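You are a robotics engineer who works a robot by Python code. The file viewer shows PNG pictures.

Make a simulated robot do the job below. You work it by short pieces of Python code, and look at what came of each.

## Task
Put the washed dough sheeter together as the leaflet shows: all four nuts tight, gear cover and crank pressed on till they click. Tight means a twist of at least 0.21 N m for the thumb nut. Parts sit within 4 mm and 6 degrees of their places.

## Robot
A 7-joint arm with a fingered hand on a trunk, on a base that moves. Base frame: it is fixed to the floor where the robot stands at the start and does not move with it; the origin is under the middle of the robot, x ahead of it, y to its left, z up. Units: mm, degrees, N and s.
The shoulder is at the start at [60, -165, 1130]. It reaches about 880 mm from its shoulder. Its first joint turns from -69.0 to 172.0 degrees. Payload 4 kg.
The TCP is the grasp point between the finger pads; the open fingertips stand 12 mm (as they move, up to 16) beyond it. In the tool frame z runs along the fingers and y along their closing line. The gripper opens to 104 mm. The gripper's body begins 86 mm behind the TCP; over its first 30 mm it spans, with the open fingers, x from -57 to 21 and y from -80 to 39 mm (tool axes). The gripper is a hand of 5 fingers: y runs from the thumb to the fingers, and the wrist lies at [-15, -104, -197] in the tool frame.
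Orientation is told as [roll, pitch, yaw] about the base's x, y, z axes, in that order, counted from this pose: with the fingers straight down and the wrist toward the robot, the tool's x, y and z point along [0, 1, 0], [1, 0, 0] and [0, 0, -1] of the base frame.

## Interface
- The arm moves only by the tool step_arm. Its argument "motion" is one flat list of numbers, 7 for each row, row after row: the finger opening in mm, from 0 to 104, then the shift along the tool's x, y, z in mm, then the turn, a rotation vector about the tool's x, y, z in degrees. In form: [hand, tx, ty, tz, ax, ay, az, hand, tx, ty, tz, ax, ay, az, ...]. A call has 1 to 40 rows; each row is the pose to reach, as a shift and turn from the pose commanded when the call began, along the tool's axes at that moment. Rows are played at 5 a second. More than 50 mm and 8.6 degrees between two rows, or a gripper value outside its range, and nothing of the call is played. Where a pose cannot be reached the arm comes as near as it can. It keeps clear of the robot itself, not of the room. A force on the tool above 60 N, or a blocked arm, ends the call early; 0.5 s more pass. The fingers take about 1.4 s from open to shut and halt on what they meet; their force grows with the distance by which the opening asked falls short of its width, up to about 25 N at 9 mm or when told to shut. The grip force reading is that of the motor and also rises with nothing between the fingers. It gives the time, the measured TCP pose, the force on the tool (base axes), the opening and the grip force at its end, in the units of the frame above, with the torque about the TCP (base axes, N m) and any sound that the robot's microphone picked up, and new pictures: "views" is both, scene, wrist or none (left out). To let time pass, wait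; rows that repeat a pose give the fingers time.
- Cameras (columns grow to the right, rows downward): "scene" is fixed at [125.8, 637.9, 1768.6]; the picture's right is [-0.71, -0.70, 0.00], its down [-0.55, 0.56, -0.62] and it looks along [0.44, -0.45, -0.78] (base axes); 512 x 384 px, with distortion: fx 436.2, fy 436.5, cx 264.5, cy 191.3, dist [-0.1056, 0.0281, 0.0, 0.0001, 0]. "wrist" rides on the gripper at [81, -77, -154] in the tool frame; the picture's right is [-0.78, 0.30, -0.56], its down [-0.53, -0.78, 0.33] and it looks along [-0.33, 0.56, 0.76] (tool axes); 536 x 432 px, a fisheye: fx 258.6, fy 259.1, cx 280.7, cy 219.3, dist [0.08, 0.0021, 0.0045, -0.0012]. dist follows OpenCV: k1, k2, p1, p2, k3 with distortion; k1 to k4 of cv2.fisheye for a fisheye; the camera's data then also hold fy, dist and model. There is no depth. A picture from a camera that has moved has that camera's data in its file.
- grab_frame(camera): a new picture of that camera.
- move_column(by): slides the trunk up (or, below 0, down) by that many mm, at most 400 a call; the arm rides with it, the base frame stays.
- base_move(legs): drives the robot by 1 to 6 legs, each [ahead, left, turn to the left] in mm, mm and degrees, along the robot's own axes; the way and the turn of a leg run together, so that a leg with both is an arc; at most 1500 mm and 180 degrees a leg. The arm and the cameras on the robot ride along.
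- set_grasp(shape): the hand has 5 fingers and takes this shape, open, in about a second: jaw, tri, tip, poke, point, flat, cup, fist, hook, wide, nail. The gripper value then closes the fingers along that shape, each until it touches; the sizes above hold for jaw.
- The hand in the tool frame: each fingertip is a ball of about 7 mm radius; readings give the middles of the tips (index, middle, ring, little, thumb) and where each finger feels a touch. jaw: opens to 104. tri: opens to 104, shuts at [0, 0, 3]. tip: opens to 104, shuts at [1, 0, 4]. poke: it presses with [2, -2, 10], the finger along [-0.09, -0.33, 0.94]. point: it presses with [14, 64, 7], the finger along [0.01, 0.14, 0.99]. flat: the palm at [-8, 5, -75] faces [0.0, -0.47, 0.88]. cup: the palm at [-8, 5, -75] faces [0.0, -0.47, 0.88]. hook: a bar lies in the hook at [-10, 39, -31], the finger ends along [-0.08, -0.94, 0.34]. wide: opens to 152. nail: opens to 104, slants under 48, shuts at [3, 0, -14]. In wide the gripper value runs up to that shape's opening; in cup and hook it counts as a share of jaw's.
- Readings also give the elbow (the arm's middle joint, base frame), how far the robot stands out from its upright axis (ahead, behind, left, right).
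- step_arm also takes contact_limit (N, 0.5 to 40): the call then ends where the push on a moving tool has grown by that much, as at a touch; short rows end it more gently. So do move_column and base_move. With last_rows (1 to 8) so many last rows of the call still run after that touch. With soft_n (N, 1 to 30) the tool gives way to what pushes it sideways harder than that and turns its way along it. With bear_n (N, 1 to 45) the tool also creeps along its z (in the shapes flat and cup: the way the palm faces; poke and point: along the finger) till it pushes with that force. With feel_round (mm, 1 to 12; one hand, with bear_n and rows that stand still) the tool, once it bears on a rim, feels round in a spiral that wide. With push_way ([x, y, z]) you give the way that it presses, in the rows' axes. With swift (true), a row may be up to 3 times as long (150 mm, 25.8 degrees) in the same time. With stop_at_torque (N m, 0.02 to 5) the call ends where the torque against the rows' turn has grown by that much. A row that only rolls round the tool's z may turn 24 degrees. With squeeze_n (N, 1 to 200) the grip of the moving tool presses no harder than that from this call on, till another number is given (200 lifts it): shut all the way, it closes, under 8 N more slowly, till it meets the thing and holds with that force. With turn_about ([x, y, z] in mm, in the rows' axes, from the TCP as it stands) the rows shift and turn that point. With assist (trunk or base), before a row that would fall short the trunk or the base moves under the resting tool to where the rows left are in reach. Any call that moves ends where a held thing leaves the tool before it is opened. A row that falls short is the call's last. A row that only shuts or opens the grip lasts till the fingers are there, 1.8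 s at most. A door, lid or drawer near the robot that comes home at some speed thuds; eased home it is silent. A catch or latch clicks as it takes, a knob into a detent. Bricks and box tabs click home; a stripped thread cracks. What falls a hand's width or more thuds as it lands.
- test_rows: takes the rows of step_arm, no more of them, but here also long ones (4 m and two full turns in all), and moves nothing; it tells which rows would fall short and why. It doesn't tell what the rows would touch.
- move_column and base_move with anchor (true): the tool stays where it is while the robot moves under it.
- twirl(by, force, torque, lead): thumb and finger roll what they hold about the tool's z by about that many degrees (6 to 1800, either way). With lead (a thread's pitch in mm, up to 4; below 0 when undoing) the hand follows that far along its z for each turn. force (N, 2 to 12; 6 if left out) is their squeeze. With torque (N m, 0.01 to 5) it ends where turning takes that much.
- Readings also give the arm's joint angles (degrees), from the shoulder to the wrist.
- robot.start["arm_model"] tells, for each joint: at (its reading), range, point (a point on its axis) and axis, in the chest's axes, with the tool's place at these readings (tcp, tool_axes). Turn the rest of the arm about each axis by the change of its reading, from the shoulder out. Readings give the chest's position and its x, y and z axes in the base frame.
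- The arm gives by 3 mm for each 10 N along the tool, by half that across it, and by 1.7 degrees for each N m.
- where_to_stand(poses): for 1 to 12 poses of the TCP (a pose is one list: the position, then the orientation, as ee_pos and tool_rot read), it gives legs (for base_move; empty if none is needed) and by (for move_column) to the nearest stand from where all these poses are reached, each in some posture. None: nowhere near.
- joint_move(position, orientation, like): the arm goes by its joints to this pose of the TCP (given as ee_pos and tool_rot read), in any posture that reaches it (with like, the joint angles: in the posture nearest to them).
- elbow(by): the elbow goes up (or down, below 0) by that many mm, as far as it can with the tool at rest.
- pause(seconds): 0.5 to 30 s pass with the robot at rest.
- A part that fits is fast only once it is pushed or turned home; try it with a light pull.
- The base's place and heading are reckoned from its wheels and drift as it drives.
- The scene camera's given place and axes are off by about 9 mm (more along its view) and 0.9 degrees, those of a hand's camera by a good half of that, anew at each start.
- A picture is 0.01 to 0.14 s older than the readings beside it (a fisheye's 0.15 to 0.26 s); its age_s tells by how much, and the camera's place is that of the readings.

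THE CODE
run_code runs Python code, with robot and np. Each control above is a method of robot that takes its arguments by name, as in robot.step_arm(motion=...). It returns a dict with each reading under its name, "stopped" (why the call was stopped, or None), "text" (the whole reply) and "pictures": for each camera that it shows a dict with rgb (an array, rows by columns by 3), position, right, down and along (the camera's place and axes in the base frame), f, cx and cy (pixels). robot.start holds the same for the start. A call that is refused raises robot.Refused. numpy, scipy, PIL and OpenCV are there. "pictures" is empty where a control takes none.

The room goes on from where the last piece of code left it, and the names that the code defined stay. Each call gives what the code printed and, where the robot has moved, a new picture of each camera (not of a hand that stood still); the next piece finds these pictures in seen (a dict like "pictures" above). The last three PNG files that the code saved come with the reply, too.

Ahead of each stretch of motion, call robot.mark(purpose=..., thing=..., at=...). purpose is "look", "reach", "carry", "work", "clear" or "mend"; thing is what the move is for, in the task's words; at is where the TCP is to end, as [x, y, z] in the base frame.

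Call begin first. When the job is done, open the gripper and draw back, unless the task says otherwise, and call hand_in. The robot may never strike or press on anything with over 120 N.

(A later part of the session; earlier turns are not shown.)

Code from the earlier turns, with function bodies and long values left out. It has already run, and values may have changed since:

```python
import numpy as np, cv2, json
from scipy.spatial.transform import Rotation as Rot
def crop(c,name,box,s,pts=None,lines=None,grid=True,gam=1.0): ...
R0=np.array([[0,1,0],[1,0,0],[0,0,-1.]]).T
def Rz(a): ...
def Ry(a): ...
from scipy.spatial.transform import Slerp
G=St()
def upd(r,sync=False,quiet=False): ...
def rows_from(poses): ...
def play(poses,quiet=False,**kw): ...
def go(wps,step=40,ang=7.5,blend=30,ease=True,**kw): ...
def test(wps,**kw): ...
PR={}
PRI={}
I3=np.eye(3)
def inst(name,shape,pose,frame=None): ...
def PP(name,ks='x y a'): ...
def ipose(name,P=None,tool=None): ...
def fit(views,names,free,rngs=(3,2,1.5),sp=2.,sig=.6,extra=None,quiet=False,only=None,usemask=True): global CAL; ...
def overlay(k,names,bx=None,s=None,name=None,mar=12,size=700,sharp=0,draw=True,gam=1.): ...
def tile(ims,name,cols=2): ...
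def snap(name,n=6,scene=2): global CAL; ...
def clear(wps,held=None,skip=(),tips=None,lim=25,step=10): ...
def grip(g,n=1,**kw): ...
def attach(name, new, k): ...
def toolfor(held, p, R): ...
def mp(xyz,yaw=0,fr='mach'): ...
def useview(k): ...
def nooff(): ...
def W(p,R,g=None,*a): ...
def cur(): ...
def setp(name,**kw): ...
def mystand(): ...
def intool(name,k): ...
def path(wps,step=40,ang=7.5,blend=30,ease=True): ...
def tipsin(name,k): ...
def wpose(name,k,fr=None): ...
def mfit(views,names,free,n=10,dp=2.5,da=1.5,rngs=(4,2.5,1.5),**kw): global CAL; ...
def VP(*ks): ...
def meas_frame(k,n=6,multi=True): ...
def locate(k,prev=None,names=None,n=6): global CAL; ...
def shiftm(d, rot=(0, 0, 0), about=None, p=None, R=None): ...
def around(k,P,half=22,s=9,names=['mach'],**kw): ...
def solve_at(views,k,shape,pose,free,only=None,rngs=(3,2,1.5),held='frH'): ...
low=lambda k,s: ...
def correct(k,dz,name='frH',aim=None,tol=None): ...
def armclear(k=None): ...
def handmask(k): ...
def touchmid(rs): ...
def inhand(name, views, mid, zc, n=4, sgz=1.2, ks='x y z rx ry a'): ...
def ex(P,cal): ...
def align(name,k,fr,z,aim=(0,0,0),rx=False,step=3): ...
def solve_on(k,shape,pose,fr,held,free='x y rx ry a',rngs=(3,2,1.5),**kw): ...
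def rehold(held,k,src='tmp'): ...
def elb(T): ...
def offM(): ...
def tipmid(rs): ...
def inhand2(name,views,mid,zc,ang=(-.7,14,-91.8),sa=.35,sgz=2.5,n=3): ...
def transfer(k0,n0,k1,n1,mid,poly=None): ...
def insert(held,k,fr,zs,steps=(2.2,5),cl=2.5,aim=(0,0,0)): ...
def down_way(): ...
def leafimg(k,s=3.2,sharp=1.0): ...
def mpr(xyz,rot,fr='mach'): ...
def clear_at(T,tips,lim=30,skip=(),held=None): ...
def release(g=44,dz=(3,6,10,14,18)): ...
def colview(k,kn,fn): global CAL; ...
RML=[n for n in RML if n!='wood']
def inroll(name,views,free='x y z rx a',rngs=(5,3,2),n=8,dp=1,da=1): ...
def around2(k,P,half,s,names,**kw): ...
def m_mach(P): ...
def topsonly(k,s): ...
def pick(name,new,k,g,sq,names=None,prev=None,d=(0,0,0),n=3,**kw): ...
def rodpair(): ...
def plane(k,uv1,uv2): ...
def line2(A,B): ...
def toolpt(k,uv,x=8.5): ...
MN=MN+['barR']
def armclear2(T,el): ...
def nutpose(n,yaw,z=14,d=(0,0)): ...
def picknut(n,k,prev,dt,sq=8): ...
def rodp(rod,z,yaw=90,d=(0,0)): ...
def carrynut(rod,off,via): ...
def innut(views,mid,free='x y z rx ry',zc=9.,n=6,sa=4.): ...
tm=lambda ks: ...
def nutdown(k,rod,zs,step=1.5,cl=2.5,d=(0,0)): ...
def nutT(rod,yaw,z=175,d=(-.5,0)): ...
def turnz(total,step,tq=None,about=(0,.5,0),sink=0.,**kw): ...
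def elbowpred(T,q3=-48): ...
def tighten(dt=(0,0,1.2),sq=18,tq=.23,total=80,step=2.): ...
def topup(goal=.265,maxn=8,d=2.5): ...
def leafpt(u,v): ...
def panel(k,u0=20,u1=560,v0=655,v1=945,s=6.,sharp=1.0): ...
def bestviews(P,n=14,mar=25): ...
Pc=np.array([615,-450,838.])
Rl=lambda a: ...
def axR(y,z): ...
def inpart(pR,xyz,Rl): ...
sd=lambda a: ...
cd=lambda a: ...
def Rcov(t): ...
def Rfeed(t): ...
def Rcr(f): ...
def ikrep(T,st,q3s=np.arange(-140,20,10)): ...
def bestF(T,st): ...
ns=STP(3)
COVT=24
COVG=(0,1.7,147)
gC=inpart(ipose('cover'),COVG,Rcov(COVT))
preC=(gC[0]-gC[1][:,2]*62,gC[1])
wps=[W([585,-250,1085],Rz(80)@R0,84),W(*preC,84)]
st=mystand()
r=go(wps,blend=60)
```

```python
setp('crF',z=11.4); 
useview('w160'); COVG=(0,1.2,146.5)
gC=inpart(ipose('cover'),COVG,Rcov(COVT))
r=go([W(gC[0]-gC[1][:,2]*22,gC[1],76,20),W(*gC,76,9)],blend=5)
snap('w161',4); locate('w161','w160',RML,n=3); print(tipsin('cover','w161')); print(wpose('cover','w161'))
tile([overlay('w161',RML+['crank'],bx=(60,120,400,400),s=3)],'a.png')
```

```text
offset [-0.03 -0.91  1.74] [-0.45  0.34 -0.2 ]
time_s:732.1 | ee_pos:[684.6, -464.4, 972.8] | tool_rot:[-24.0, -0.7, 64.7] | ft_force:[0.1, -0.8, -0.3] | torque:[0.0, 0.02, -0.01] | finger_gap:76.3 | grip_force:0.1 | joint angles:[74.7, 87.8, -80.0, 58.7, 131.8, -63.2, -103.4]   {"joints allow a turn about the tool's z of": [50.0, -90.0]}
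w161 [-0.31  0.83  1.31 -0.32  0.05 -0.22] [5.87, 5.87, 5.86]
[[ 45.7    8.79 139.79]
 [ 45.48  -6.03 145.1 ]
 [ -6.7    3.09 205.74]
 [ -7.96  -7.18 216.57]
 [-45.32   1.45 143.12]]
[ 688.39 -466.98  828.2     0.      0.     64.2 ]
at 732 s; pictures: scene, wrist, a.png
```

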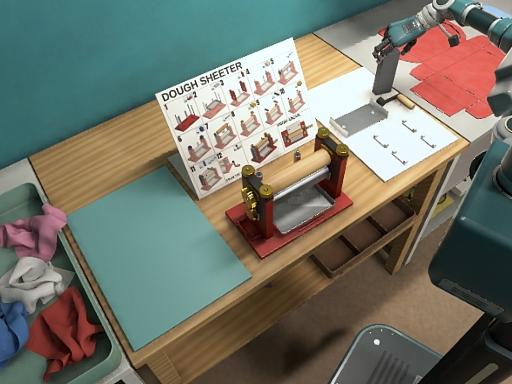

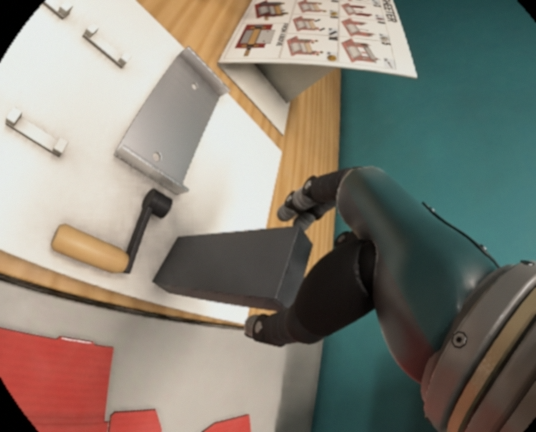

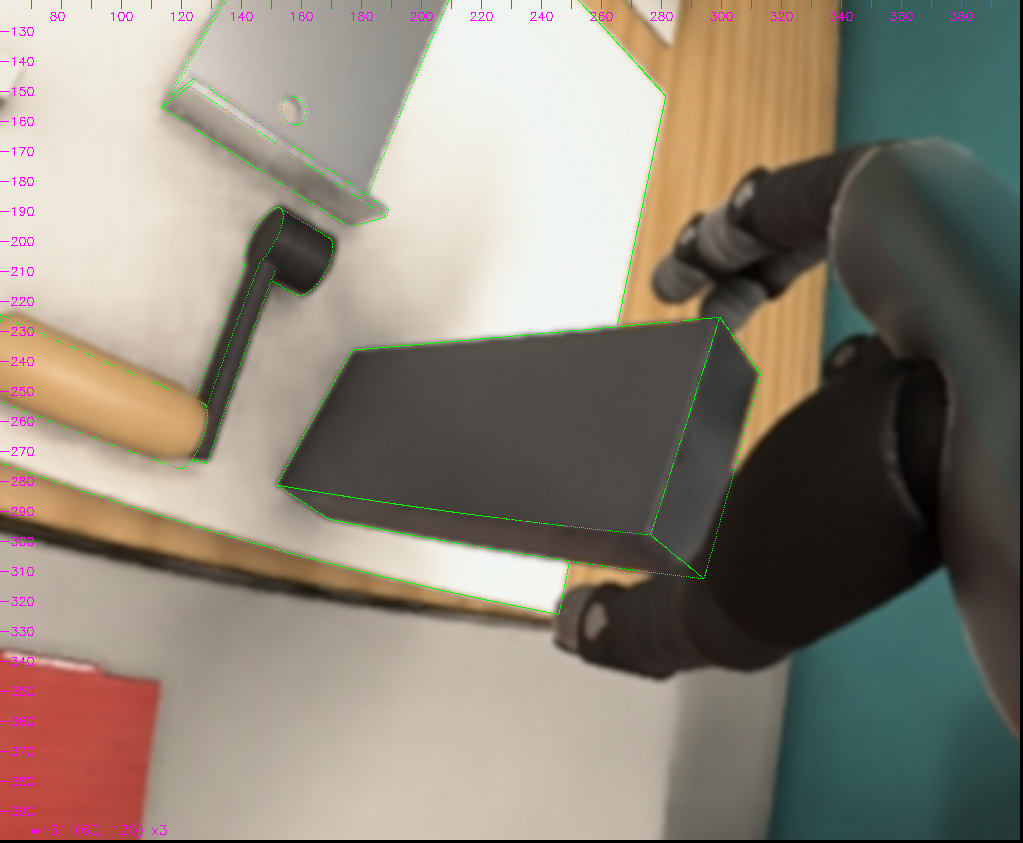

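```python
Q=ipose('cover')[1]; d=Q@np.array([0.2,-1.0,0.]); q=(G.p+d,G.R.copy(),42)
r=play([(q[0],q[1],G.grip),q,q,q],squeeze_n=22)
if r['grip_force']<17: r=grip(42,3)
print(r['fingertips'],r.get('touch'))
snap('w162',4); locate('w162','w161',[n for n in RML if n!='cover'],n=3)
inst('coverg','cover',[PR['cover.'+a] for a in'x y z rx ry a'.split()],'tab'); G.views['w162']['inst']=[x if x!='cover' else 'coverg' for x in G.scene]
fit(['w162'],['coverg'],PP('coverg','x y rx ry a'),rngs=(4,3,2)); print(tipsin('coverg','w162'))
tile([overlay('w162',['coverg','feed','wmat'],bx=(120,170,400,380),s=4)],'a.png')
```

```text
time_s:733.9 | ee_pos:[684.9, -465.2, 973.2] | tool_rot:[-24.0, -0.7, 64.7] | ft_force:[0.7, 0.2, 1.1] | torque:[0.05, 0.03, 0.0] | finger_gap:49.6 | grip_force:21.5 | joint angles:[74.7, 87.6, -79.9, 58.4, 131.8, -63.4, -103.5]   {'mean force': [-0.16, 0.01, -0.06], 'touch': [[9.3, 29.8, 3.6], [-9.6, 29.0, 3.9], None, None, [-0.3, -29.4, 2.5]], "joints allow a turn about the tool's z of": [50.0, -90.0]}
[[9.0, 33.7, 4.5], [-8.9, 33.1, 4.0], [-26.0, -6.4, -63.2], [-36.2, -8.0, -67.7], [-0.3, -33.9, 2.7]] [[9.3, 29.8, 3.6], [-9.6, 29.0, 3.9], None, None, [-0.3, -29.4, 2.5]]
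w162 [ 1.14 -0.18  1.29 -0.22  0.28 -0.04] [6.13, 6.12, 6.11]
coverg.x=688.18(0.27) coverg.y=-467.93(0.15) coverg.rx=0.31(0.10) coverg.ry=-0.19(0.10) coverg.a=64.51(0.31)
{'w162': (529, 0.15)}
[[ 34.38   7.92 138.43]
 [ 33.73  -8.21 146.21]
 [ -5.97   3.77 214.39]
 [ -7.61  -3.69 222.67]
 [-33.25   0.28 143.66]]
at 734 s; pictures: scene, wrist, a.png
```

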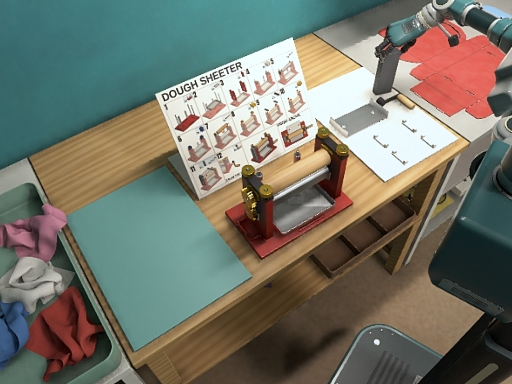

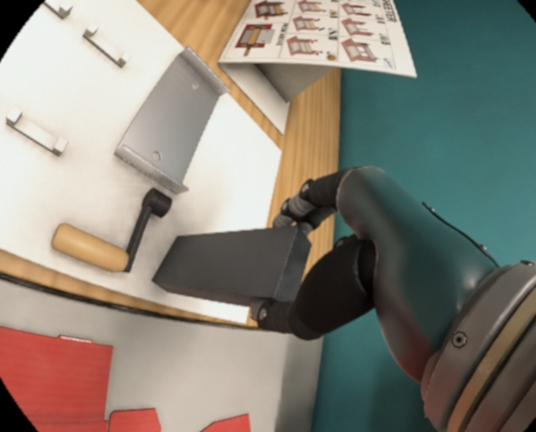

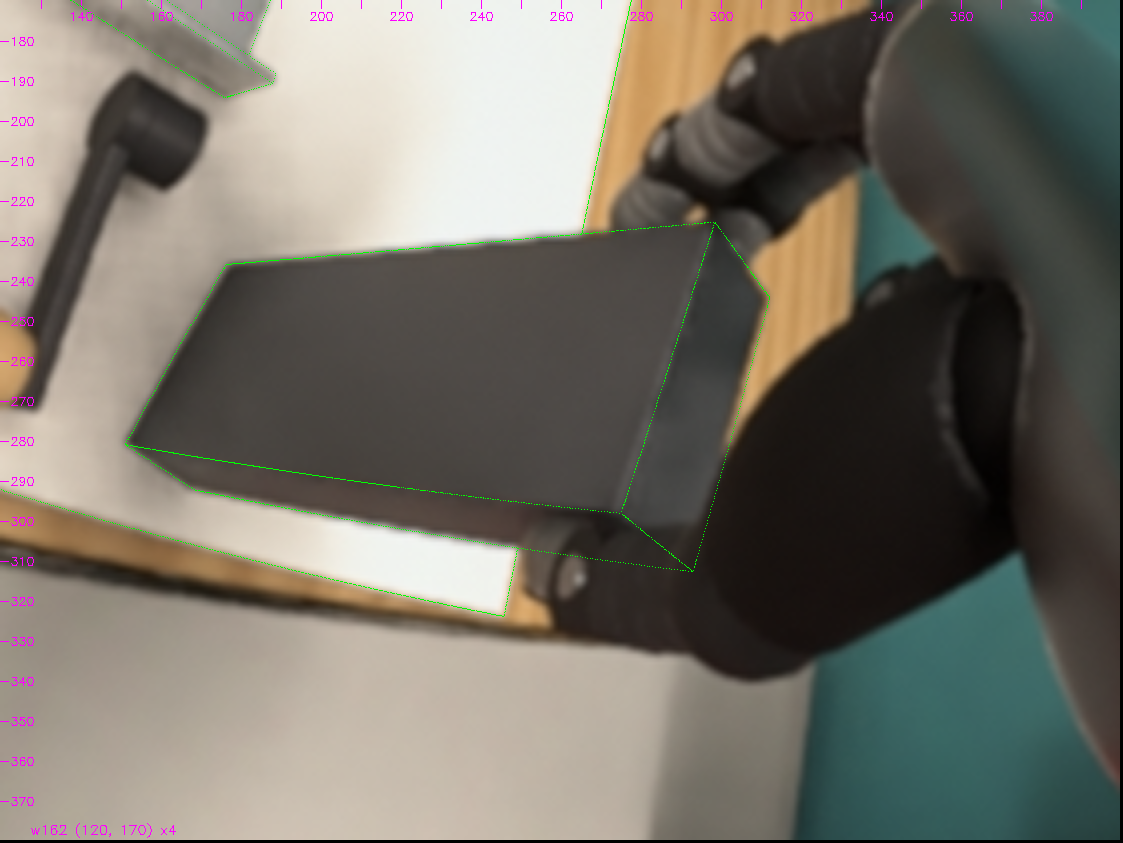

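```python
attach('coverg','cH','w162'); G.scene=[x for x in G.scene if x!='cover']; G.views['w162']['inst']=list(G.scene); RML.remove('cover')
print([round(PR[a],2) for a in PP('cH','x y z rx ry a')])
nooff()
def covT(x,y,z,yaw=0): return toolfor('cH',*mp((x,y,z),yaw))
lift=[(G.p+[0,0,z],G.R,42) for z in(5,13,26)]
sp=G.p; G.p=lift[-1][0]
wps=[(sp+[-5,20,95],G.R,42),W(*covT(75,-230,200,45)),W(*covT(15,60,208,12)),W(*covT(0,172,200,0)),W(*covT(0,162,90,0)),W(*covT(0,158,26,0))]
clear(wps,held='cH',lim=30); ps=lift+path(wps,step=38,blend=45); G.p=sp
t=robot.test_rows(motion=rows_from(ps[:40]))['text']; print(t,len(ps))
st=mystand()
for w in [covT(75,-230,200,45),covT(15,60,208,12),covT(0,172,200,0),covT(0,158,26,0),covT(0,139,0,0)]: print(bestF(w,st))
```

```text
[-1.11, 58.35, -133.96, 24.17, 0.13, 0.16]
clearance {'mach/held': (26.0, '99/99'), 'ribs/held': (18.3, '99/99'), 'frL/fing': (28.8, '99/99'), 'frL/held': (24.6, '99/99'), 'whL/held': (21.2, '99/99'), 'steelM/held': (7.3, '99/99'), 'blL/held': (21.2, '99/99'), 'woodM/fing': (26.7, '99/99'), 'woodM/thumb': (28.8, '99/99'), 'woodM/held': (6.5, '99/99'), 'yeL/fing': (28.2, '99/99'), 'yeL/held': (21.2, '99/99'), 'rFL/held': (29.4, '77/99'), 'rBL/fing': (28.8, '99/99'), 'rBL/held': (28.2, '77/99'), 'rBR/held': (27.5, '52/99'), 'barL/fing': (23.9, '99/99'), 'barL/held': (24.3, '99/99'), 'nBR/held': (27.3, '51/99'), 'nBL/fing': (18.1, '99/99'), 'nBL/held': (21.5, '99/99'), 'nFL/thumb': (26.1, '99/99'), 'nFL/held': (21.2, '99/99')}
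every row is in reach
fingertips at the last pose, as now bent (base frame): [[641.0, 251.0, 999.0], [638.0, 235.0, 1006.0], [600.0, 256.0, 1074.0], [597.0, 248.0, 1083.0], [573.0, 257.0, 1003.0]] 30
(np.float64(19.524176161089414), array([ 145.57,   77.6 , -116.  ,  124.48,   82.06,  -79.33,   14.06]), array([ 307.65, -394.09, 1263.57]))
(np.float64(25.16638542083524), array([ 138.99,   10.62, -116.  ,   97.79,   96.44,  -89.83,   75.55]), array([ 426.49,  -86.26, 1443.07]))
(np.float64(11.290792708420895), array([ 131.41,  -11.71, -116.  ,   67.89,  102.12,  -98.88,   78.16]), array([ 428.53,   47.62, 1405.43]))
(np.float64(14.539990928858401), array([ 111.29,   -8.46, -116.  ,   80.17,   84.76,  -95.89,   96.01]), array([ 492.24,   39.55, 1307.27]))
(np.float64(17.560262258857847), array([ 108.13,   -5.44, -116.  ,   84.73,   80.93,  -96.13,   99.25]), array([ 503.84,   23.62, 1290.75]))
at 734 s; pictures: scene, wrist
```

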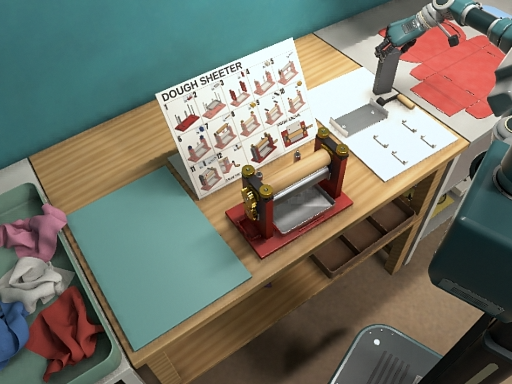

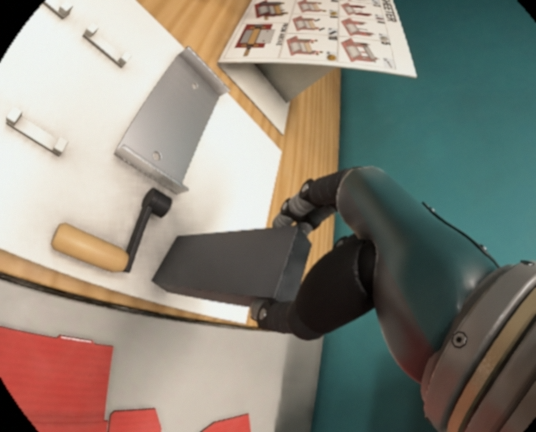

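```python
robot.mark(purpose='carry',thing='gear cover',at=list(map(float,W(*covT(0,139.8,0))[0])))
sp=G.p; G.p=lift[-1][0]
wps=[(sp+[-5,20,95],G.R,42),W(*covT(75,-230,200,45)),W(*covT(15,60,208,12)),W(*covT(0,176,200,0)),W(*covT(0,170,90,0)),W(*covT(0,165,30,0),None,26)]
ps=lift+path(wps,step=38,blend=45); G.p=sp
r=play(ps); print(r['elbow'],r.get('touch'),armclear())
snap('w163',5); locate('w163',None,MN,n=6)
mfit(['w163'],['cH'],PP('cH','x y z rx ry a'),n=4,dp=.7,da=.5,rngs=(4,2.5,1.5)); print(wpose('cH','w163','mach')); print(tipsin('cH','w163'))
tile([overlay('w163',MN+['cH','ribs'],bx=(100,120,420,432),s=3)],'a.png')
```

```text
time_s:741.2 | ee_pos:[607.7, 257.1, 1011.4] | tool_rot:[-23.9, -0.2, -11.0] | ft_force:[-0.6, -0.1, -0.4] | torque:[-0.01, -0.01, -0.01] | finger_gap:49.0 | grip_force:19.0 | joint angles:[99.2, -4.0, -100.2, 81.1, 68.2, -110.0, 93.0]   {'touch': [[7.3, 30.6, 3.9], [-8.0, 30.2, 4.0], None, None, [0.2, -28.9, 3.2]], "joints allow a turn about the tool's z of": [40.0, -160.0]}
[511.0, 25.6, 1242.8] [[7.3, 30.6, 3.9], [-8.0, 30.2, 4.0], None, None, [0.2, -28.9, 3.2]] {}
w163 [-1.62  1.72  1.3   0.08  0.18  0.1 ] [5.37, 5.36, 5.36, 5.34, 5.33, 5.3]
cH.x=-1.73(0.20) cH.y=58.52(0.23) cH.z=-132.79(0.42) cH.rx=23.39(0.14) cH.ry=0.48(0.11) cH.a=-1.01(0.23)
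{'w163': (656, 0.14)}
scores [np.float32(5.56), np.float32(5.55), np.float32(5.55), np.float32(5.27)]
[ -3.13 166.14  32.72  -0.48  -0.01  -1.05]
[[ 35.84   4.58 138.24]
 [ 36.61  -9.51 144.67]
 [ -2.38   2.12 214.57]
 [ -3.41  -6.71 225.69]
 [-32.23  -2.95 142.73]]
at 741 s; pictures: scene, wrist, a.png
```

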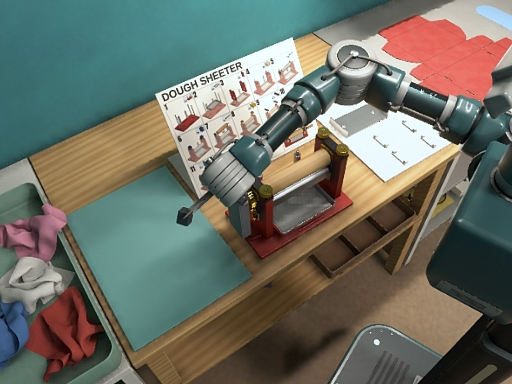

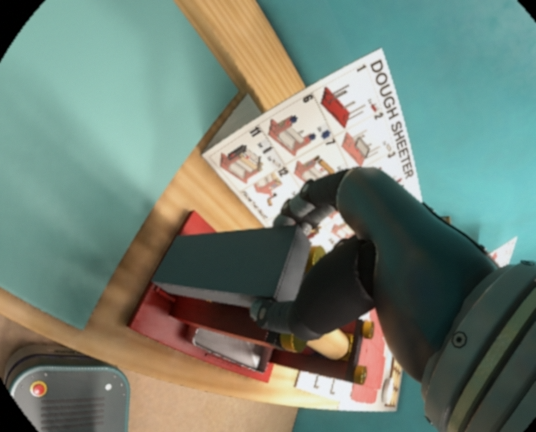

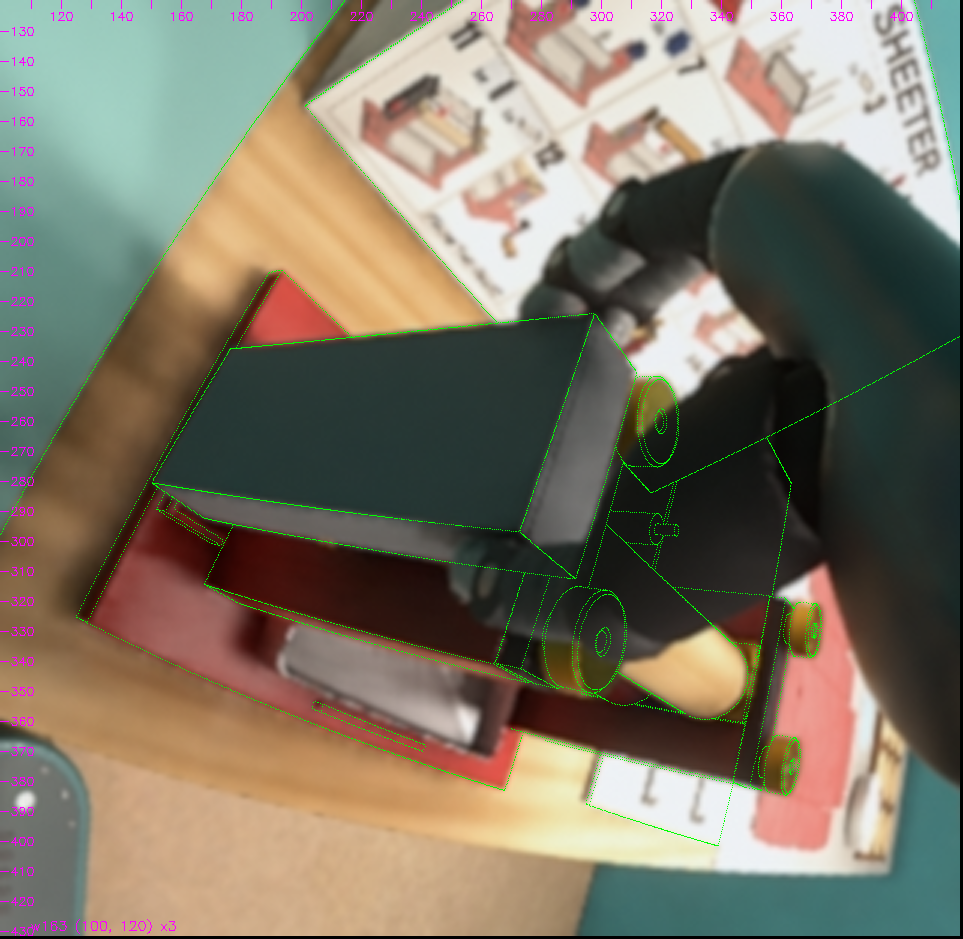

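```python
ref=dict(zip(PP('cH','x y z rx ry a'),[-1.11,58.35,-133.96,24.17,0.13,0.16]))
TIP=np.array([[8.3,33.6,4.2],[-8.5,33.4,4.0],[0,-33.7,2.8]])
def tips_loc(P,name='cH'):
    p,R=ipose(name,P,(np.zeros(3),I3)); return (TIP-p)@R
t0=tips_loc({**PR,**ref}); print(t0)
def covfit(k):
    def ex(P,cal):
        t=tips_loc(P); return [((t[0,0]+t[1,0])/2+t[2,0])/2/.4,(t[0,0]-t[1,0])/.35,(t[:,2].mean()-t0[:,2].mean())/.6,(t[:,1].mean()-t0[:,1].mean())/.6]
    fit([k],['cH'],PP('cH','x y z rx ry a'),rngs=(3,2,1.5),extra=ex); print(tips_loc(PR).round(1).tolist()); print('cover in machine',wpose('cH',k,'mach'))
PR.update(ref); covfit('w162'); PR.update(ref); covfit('w163')
S=G.views['w163']['S']; 
tile([overlay('w163',['cH','ribs','mach','frL'],bx=(120,200,320,340),s=5,gam=.7),crop(S,None,(215,170,285,260),8)],'a.png')
```

```text
[[ 34.28   7.41 138.99]
 [ 34.03  -7.83 146.05]
 [-33.05   0.52 143.45]]
cH.x=-0.99(0.23) cH.y=58.23(0.29) cH.z=-134.17(0.31) cH.rx=24.17(0.15) cH.ry=0.11(0.15) cH.a=0.22(0.34)
{'w162': (482, 0.15)}
[[34.1, 7.6, 139.1], [33.9, -7.7, 146.2], [-33.2, 0.7, 143.6]]
cover in machine [ 215.51 -530.48   -5.89    0.31   -0.19   75.79]
cH.x=-1.36(0.20) cH.y=58.43(0.22) cH.z=-134.07(0.30) cH.rx=23.67(0.12) cH.ry=0.44(0.12) cH.a=-0.45(0.21)
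{'w163': (653, 0.18)}
[[34.3, 6.6, 139.2], [34.3, -8.7, 146.1], [-32.9, -1.1, 143.6]]
cover in machine [ -2.75 165.54  31.59  -0.2    0.18  -0.52]
at 741 s; pictures: a.png
```

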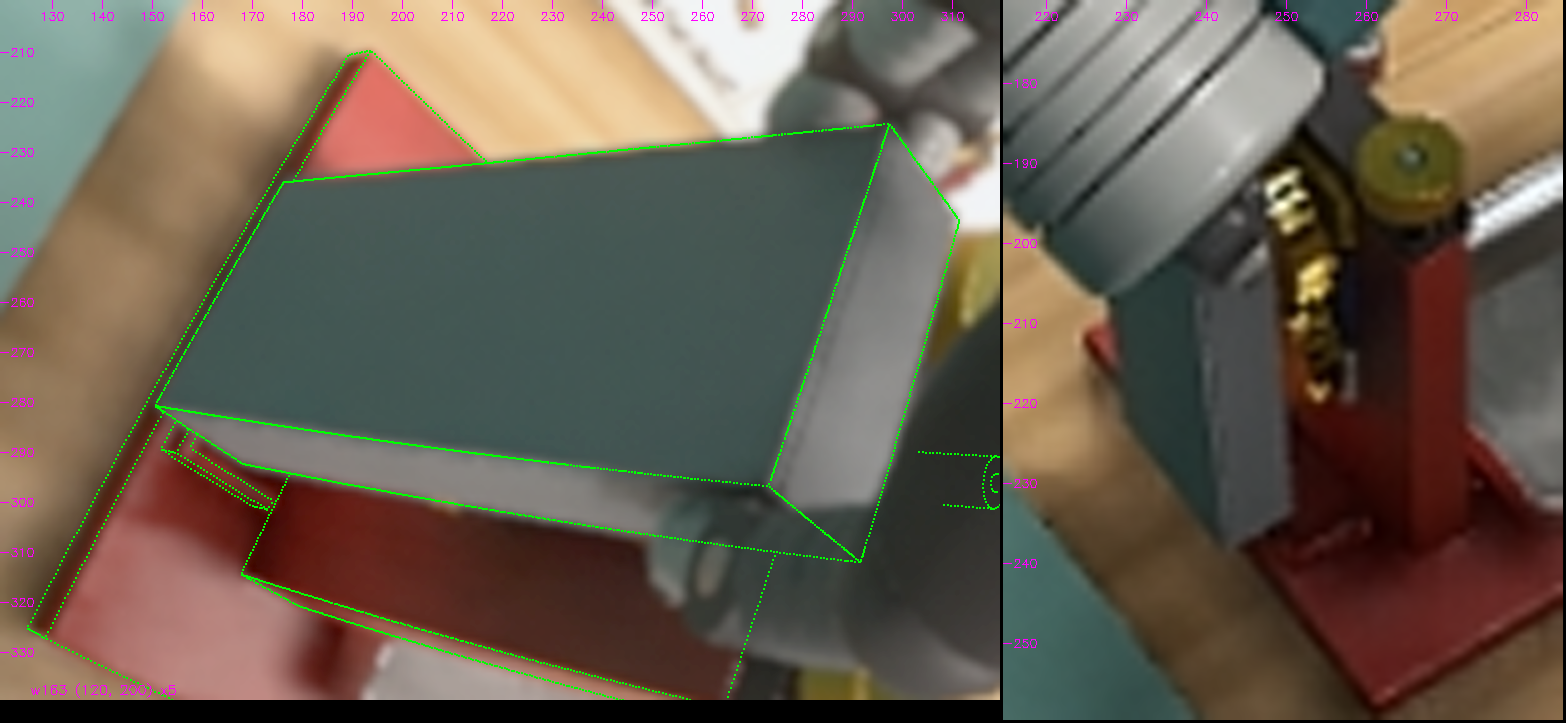

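```python
useview('w163')
r=go([W(*covT(0.2,156,24),None,5),W(*covT(0.2,146,18),None,3),W(*covT(0.2,140,11.5),None,3)],blend=3,ease=False,contact_limit=2.5)
snap('w164',5); locate('w164','w163',MN,n=3); covfit('w164')
S=G.views['w164']['S']
tile([overlay('w164',['cH','ribs','mach','frL'],bx=(120,200,320,340),s=5,gam=.7),overlay('w164',['cH'],bx=(135,225,205,315),s=8,gam=.6,draw=False),crop(S,None,(215,170,285,260),7)],'a.png')
```

```text
offset [-2.16  0.2   1.73] [0.31 0.08 0.17]
time_s:743.6 | ee_pos:[606.4, 231.8, 990.4] | tool_rot:[-23.8, -0.1, -10.5] | ft_force:[0.0, 0.2, -0.8] | torque:[-0.02, 0.0, -0.03] | finger_gap:49.0 | grip_force:19.6 | joint angles:[100.0, -0.3, -104.3, 87.2, 69.6, -106.6, 96.4]   {'touch': [[8.4, 30.3, 4.2], [-8.6, 29.9, 3.9], None, None, [-0.4, -29.4, 2.5]], "joints allow a turn about the tool's z of": [50.0, -170.0]}
w164 [-0.85  2.07  1.46  0.03  0.19  0.03] [5.34, 5.34, 4.58]
cH.x=-1.58(0.20) cH.y=58.86(0.21) cH.z=-133.81(0.30) cH.rx=23.86(0.12) cH.ry=0.56(0.12) cH.a=-0.56(0.21)
{'w164': (641, 0.17)}
[[34.4, 6.6, 139.2], [34.4, -8.7, 146.1], [-32.8, -1.3, 143.5]]
cover in machine [  0.69 141.1   11.17   0.01   0.33  -0.2 ]
at 744 s; pictures: scene, wrist, a.png
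```

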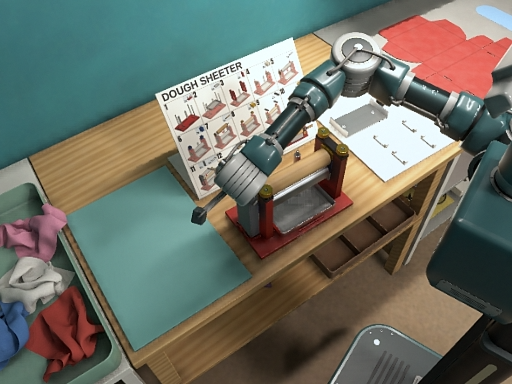

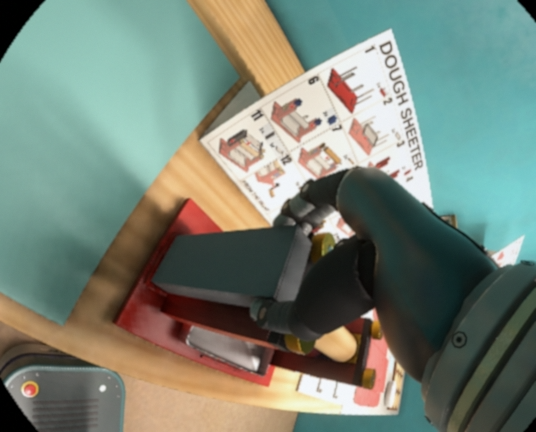

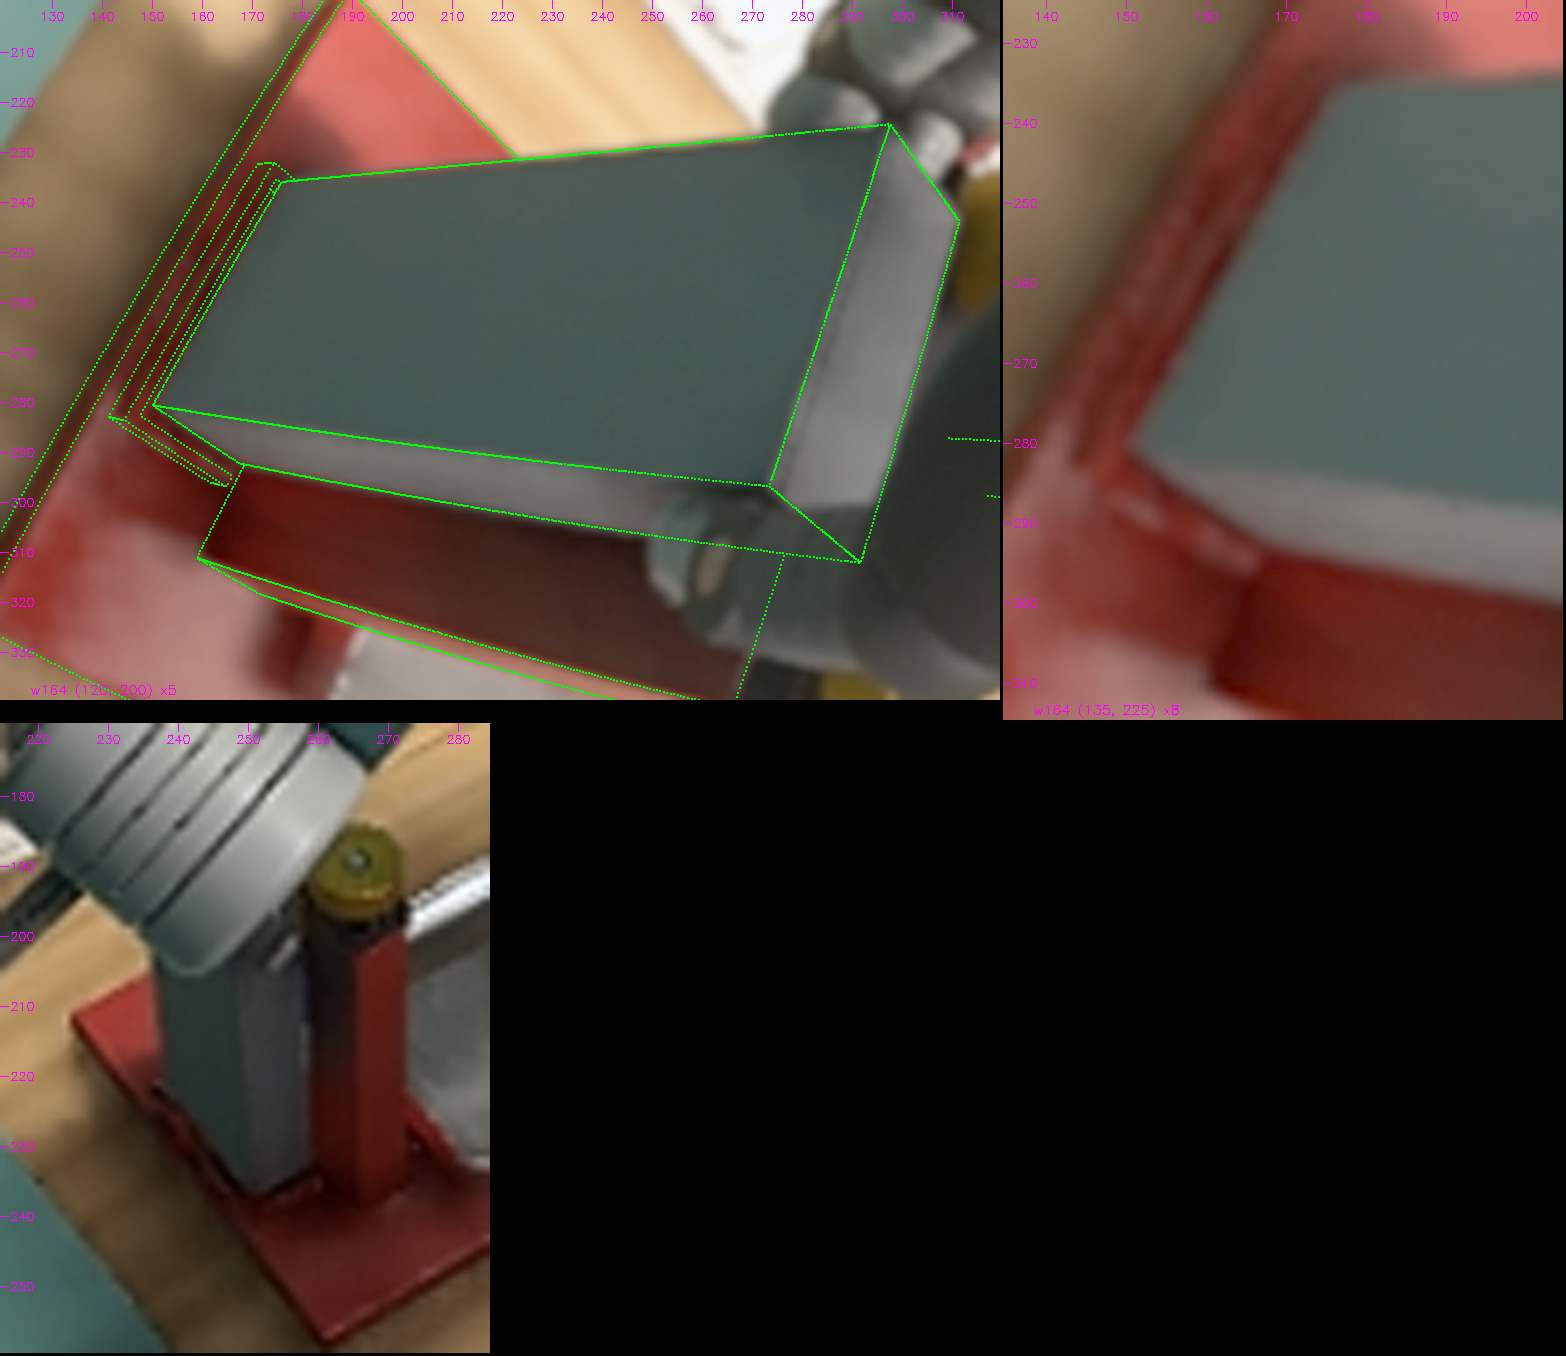

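```python
useview('w164')
r=go([W(*covT(0.1,139.7,9.5),None,1.2),W(*covT(0.1,139.7,-4),None,1.2)],blend=0,ease=False,contact_limit=4)
snap('w165',5); locate('w165','w164',MN,n=3); covfit('w165')
tile([overlay('w165',['cH','ribs','mach','frL'],bx=(120,200,320,340),s=5,gam=.7),overlay('w165',['cH'],bx=(135,225,205,315),s=8,gam=.6,draw=False)],'a.png')
```

```text
offset [-0.6   0.95  1.33] [0.19 0.37 0.11]
time_s:746.5 | ee_pos:[605.2, 232.0, 981.2] | tool_rot:[-23.8, -0.5, -10.5] | ft_force:[0.0, -0.1, -0.4] | torque:[0.04, 0.02, -0.07] | finger_gap:48.9 | grip_force:19.2 | joint angles:[99.1, -0.3, -104.9, 87.9, 68.6, -106.5, 97.7] | STOP: stopped in row 12: the force on the tool changed by as much as was asked; the commanded pose now lies on the row's line, as far along as the tool got {'touch': [[9.2, 30.1, 4.6], [-9.0, 29.9, 4.2], None, None, [-1.1, -29.0, 3.1]], "joints allow a turn about the tool's z of": [60.0, -170.0], 'heard': 'snap', 'stopped in row 12': "the force on the tool changed by as much as was asked; the commanded pose now lies on the row's line, as far along as the tool got"}
w165 [-1.33  0.78  0.23  0.06  0.16  0.08] [5.33, 5.33, 5.27]
cH.x=-1.69(0.38) cH.y=59.08(0.63) cH.z=-133.79(0.35) cH.rx=24.04(0.27) cH.ry=1.13(0.20) cH.a=-1.67(0.23)
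{'w165': (569, 0.15)}
[[34.2, 7.7, 139.2], [34.5, -7.6, 146.3], [-32.8, -1.7, 143.5]]
cover in machine [  0.35 139.29   0.6    0.33  -0.05  -1.45]
at 746 s; pictures: scene, wrist, a.png
```

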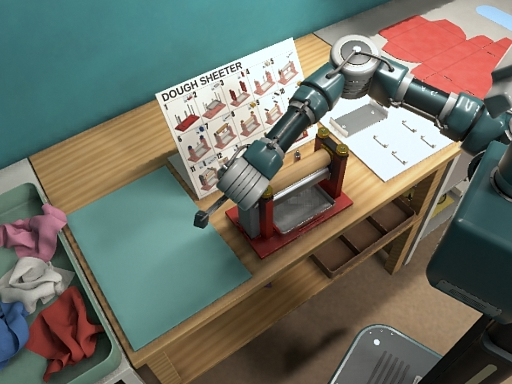

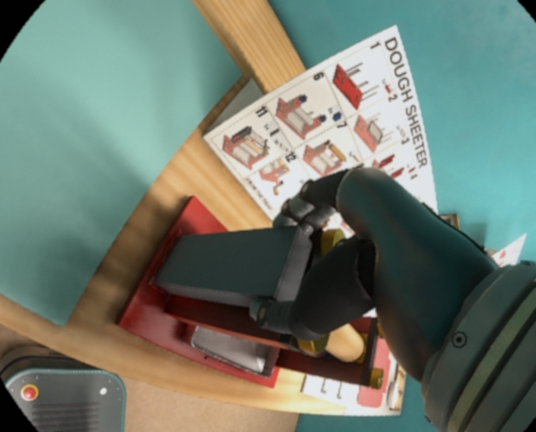

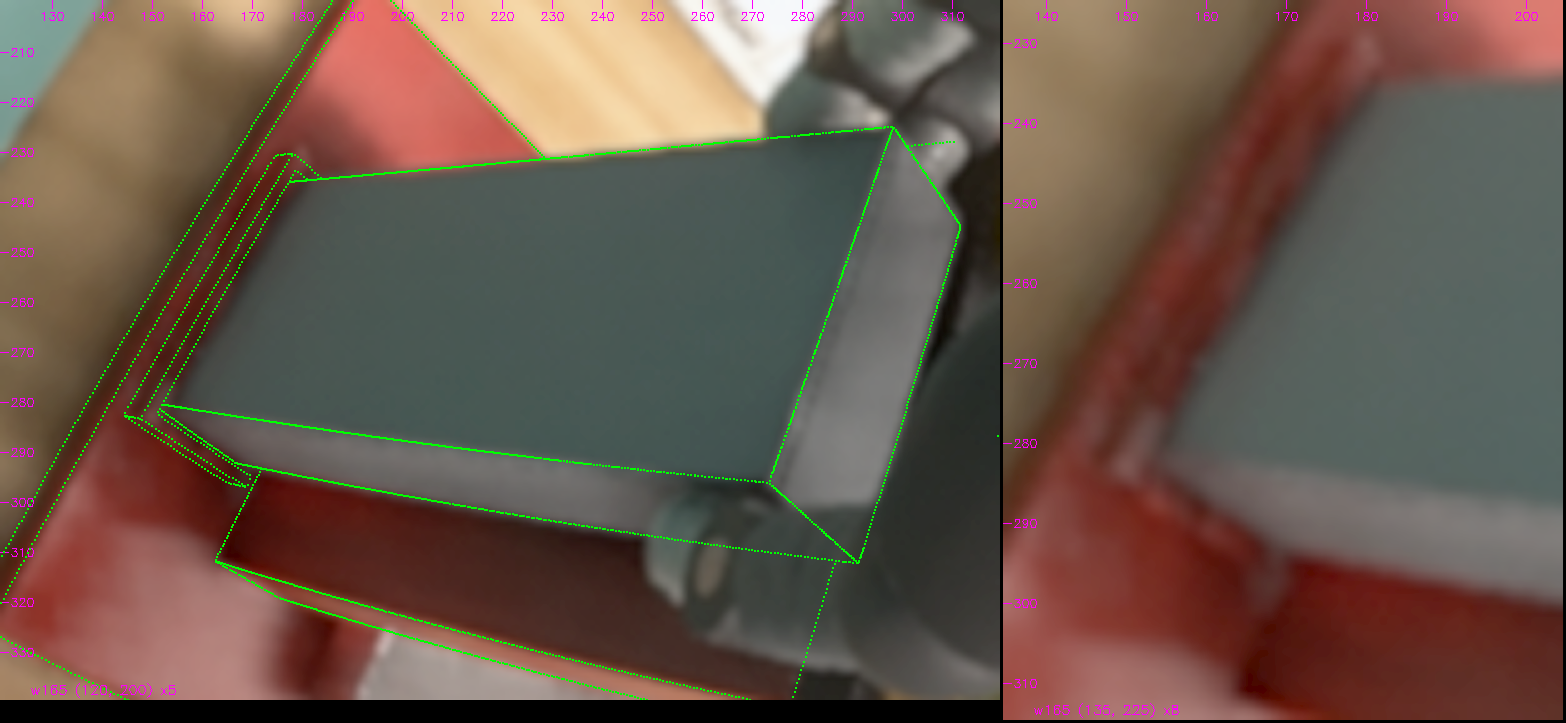

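```python
robot.mark(purpose='work',thing='gear cover',at=list(map(float,G.p)))
p0=G.p.copy()
r=play([(p0-[0,0,z],G.R,G.grip) for z in(1,2,3,4,5,6)],contact_limit=10); print(r['ee_pos'],r['ft_force'],r.get('heard'))
p1=G.p.copy()
r=play([(p1+(p0-p1)*f,G.R,G.grip) for f in(.5,1)]+[(p0+[0,0,z],G.R,G.grip) for z in(.8,1.6,1.6,1.6)]); print(r['ee_pos'],r.get('mean force'),r.get('heard'))
```

```text
time_s:748.4 | ee_pos:[605.3, 232.1, 980.7] | tool_rot:[-23.8, -0.8, -10.8] | ft_force:[-0.3, 0.5, 2.6] | torque:[-0.01, 0.03, -0.14] | finger_gap:49.3 | grip_force:19.7 | joint angles:[98.9, -0.4, -104.8, 87.6, 68.5, -106.6, 97.7] | STOP: stopped in row 6: the force on the tool changed by as much as was asked; the commanded pose now lies on the row's line, as far along as the tool got {'touch': [[8.4, 30.4, 3.9], [-8.1, 29.6, 3.9], None, None, [0.5, -28.9, 2.7]], "joints allow a turn about the tool's z of": [60.0, -170.0], 'stopped in row 6': "the force on the tool changed by as much as was asked; the commanded pose now lies on the row's line, as far along as the tool got"}
[605.3, 232.1, 980.7] [-0.3, 0.5, 2.6] None
time_s:749.7 | ee_pos:[605.2, 232.2, 981.0] | tool_rot:[-23.8, -0.7, -10.7] | ft_force:[0.5, 1.3, -2.8] | torque:[-0.02, 0.02, -0.04] | finger_gap:49.3 | grip_force:19.4 | joint angles:[99.0, -0.2, -104.8, 88.0, 68.5, -106.7, 97.7]   {'mean force': [0.87, 0.51, -3.62], 'touch': [[8.4, 29.4, 3.5], [-9.2, 30.1, 3.8], None, None, [0.3, -29.0, 2.8]], "joints allow a turn about the tool's z of": [60.0, -170.0]}
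[605.2, 232.2, 981.0] [0.87, 0.51, -3.62] None
at 750 s; pictures: scene, wrist
```

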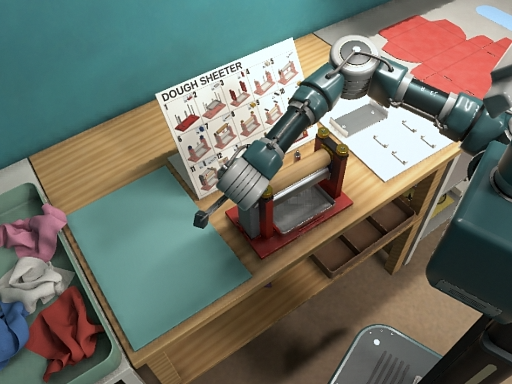

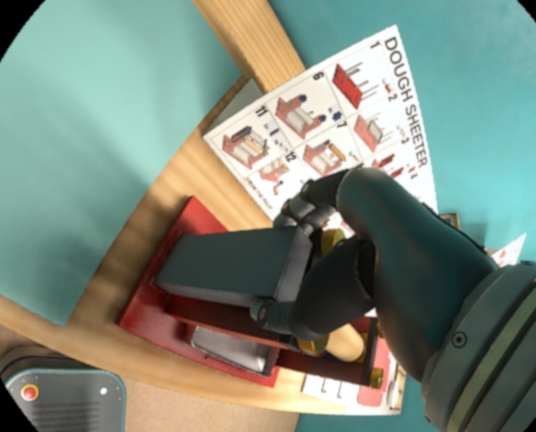

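```python
inst('coverM','cover',[0.3,139.4,0,0,0,0],'mach'); G.scene=[n for n in G.scene if n!='cH']+['coverM']; MN.append('coverM')
RF=Ry(8)@Rfeed(14); FG=(-6,-83.8,18.5)
print(RF.round(2))
gF=inpart(ipose('feed'),FG,RF); mF=inpart(mp((70.5,0,94.4)),FG,RF)
st=mystand()
for z in(1193,1150,1120): print(z,bestF(gF,(*st[:3],z)),bestF(mF,(*st[:3],z))[:2])
tips18=[[8.5,16,4],[-8.5,16,4],[-26,-5,-55],[-37,-7,-62],[0,-16,2.7]]
nooff(); clear_at(gF,tips18,lim=15); clear_at(mF,tips18,lim=15)
```

```text
[[-0.99  0.03 -0.14]
 [ 0.    0.97  0.24]
 [ 0.14  0.24 -0.96]]
1193 (-1, None, None) (np.float64(43.42291903249624), array([ 55.22,  65.51, -60.  , 100.58, 117.13, -56.12, -46.71]))
1150 (np.float64(15.78358946378512), array([  67.68,   66.99,  -88.  ,   27.32,  148.22,  -98.93, -108.63]), array([ 387.67, -351.81, 1093.25])) (np.float64(42.0146990512922), array([ 60.69,  66.5 , -60.  , 101.99, 118.26, -59.27, -42.54]))
1120 (np.float64(15.931155105409061), array([  71.8 ,   70.17,  -88.  ,   32.41,  146.31,  -99.07, -104.73]), array([ 376.62, -361.75, 1078.78])) (np.float64(41.60796057669246), array([ 64.7 ,  66.79, -60.  , 102.39, 119.16, -61.69, -39.78]))
clearance {'wmat/fing': (10.3, '6/6'), 'wmat/thumb': (4.6, '6/6'), 'feed/fing': (5.7, '6/6'), 'feed/thumb': (5.7, '5/6'), 'crank/thumb': (3.5, '6/6')}
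clearance {'mach/fing': (-0.1, '6/6'), 'frR/thumb': (4.9, '2/6'), 'barR/thumb': (5.5, '1/6'), 'nBR/thumb': (5.9, '1/6')}
at 750 s; pictures: none, as the robot has not moved
```

```python
useview('w165'); G.p0=p0
robot.mark(purpose='clear',thing='gear cover',at=list(map(float,p0-G.R[:,2]*45)))
zt=G.R[:,2].copy()
r=play([(p0,G.R,74),(p0,G.R,74),(p0,G.R,74),(p0-zt*8,G.R,74),(p0-zt*24,G.R,74),(p0-zt*45,G.R,74)],quiet=True)
nooff(); G.off=(np.array([0,-1,1.5]),np.eye(3))
preF=(gF[0]+[0,0,48+72],gF[1])
Rmid=Slerp([0,1],Rot.from_matrix([cur()[1],gF[1]]))
wps=[W([612,225,1072],Rmid(.06).as_matrix(),74),W([610,-60,1075],Rmid(.6).as_matrix(),18),W([615,-300,1010],Rmid(.93).as_matrix(),18),W(*preF,18)]
clear(wps,lim=40); test(wps)
```

```text
offset [-1.75  0.75 -0.39] [0.08 0.08 0.04]
clearance {'rFL/thumb': (34.5, '1/68'), 'rBL/fing': (31.1, '1/68'), 'barL/fing': (36.4, '1/68'), 'barL/thumb': (38.0, '1/68'), 'nBL/fing': (22.7, '1/68'), 'nFL/thumb': (25.1, '1/68'), 'coverM/fing': (31.2, '1/68'), 'coverM/thumb': (30.8, '1/68')}
every row is in reach
fingertips at the last pose, as now bent (base frame): [[637.0, -330.0, 974.0], [654.0, -334.0, 971.0], [662.0, -401.0, 1014.0], [675.0, -406.0, 1019.0], [624.0, -417.0, 952.0]]
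at 752 s; pictures: scene, wrist
```

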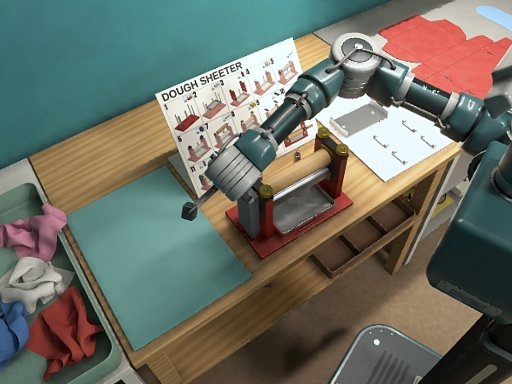

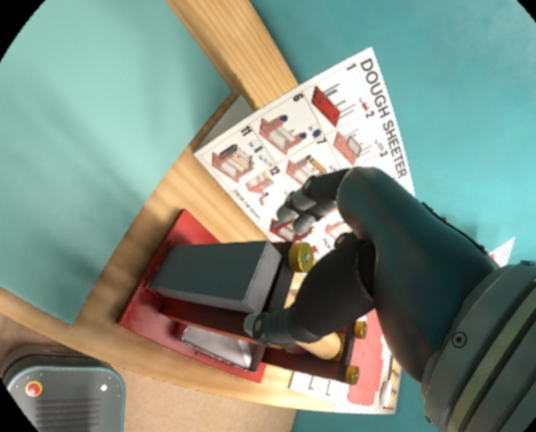

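```python
snap('w166',4); locate('w166','w165',[n for n in MN if n!='coverM'],n=3); fit(['w166'],['coverM'],PP('coverM','x y z rx ry a'),rngs=(2.5,1.5))
robot.mark(purpose='reach',thing='feed tray',at=list(map(float,W(*gF)[0])))
r=go(wps,blend=60)
r=upd(robot.move_column(by=-72),sync=True); print(r['elbow'],r['chest position'],r['fingertips'])
snap('w167',5); locate('w167','w161',RML+['crank'],n=5)
tile([overlay('w167',RML+['crank'],bx=(0,0,536,432),s=2)],'a.png')
```

```text
w166 [-1.21  1.32  1.5   0.09  0.18  0.07] [5.32, 5.32, 4.04]
coverM.x=-0.28(0.40) coverM.y=139.72(0.78) coverM.z=1.99(0.48) coverM.rx=-0.11(0.31) coverM.ry=-0.22(0.17) coverM.a=-1.86(0.30)
{'w166': (567, 0.14)}
time_s:756.2 | ee_pos:[635.5, -374.2, 964.9] | tool_rot:[8.4, -13.5, 76.3] | ft_force:[-0.2, -0.2, 0.2] | torque:[-0.04, 0.0, -0.03] | finger_gap:17.6 | grip_force:0.1 | joint angles:[87.5, 72.1, -104.6, 37.3, 150.4, -98.7, -101.4]   {"joints allow a turn about the tool's z of": [240.0, -10.0]}
time_s:757.7 | ee_pos:[635.7, -374.9, 894.9] | tool_rot:[8.4, -13.5, 76.2] | ft_force:[0.2, 0.5, 0.1] | torque:[-0.04, 0.02, -0.05] | finger_gap:17.6 | grip_force:0.0 | joint angles:[89.0, 72.3, -106.1, 37.6, 150.8, -98.8, -101.1]   
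[367.3, -366.3, 1114.3] [104.9, 72.7, 1122.9] [[9.5, 16.3, 4.2], [-9.0, 15.6, 4.4], [-25.6, -7.6, -54.7], [-35.3, -7.9, -61.3], [0.4, -16.6, 3.2]]
w167 [-0.06  1.2  -0.9  -0.27  0.02 -0.  ] [5.45, 5.44, 5.44, 5.41, 5.41]
at 758 s; pictures: scene, wrist, a.png
```

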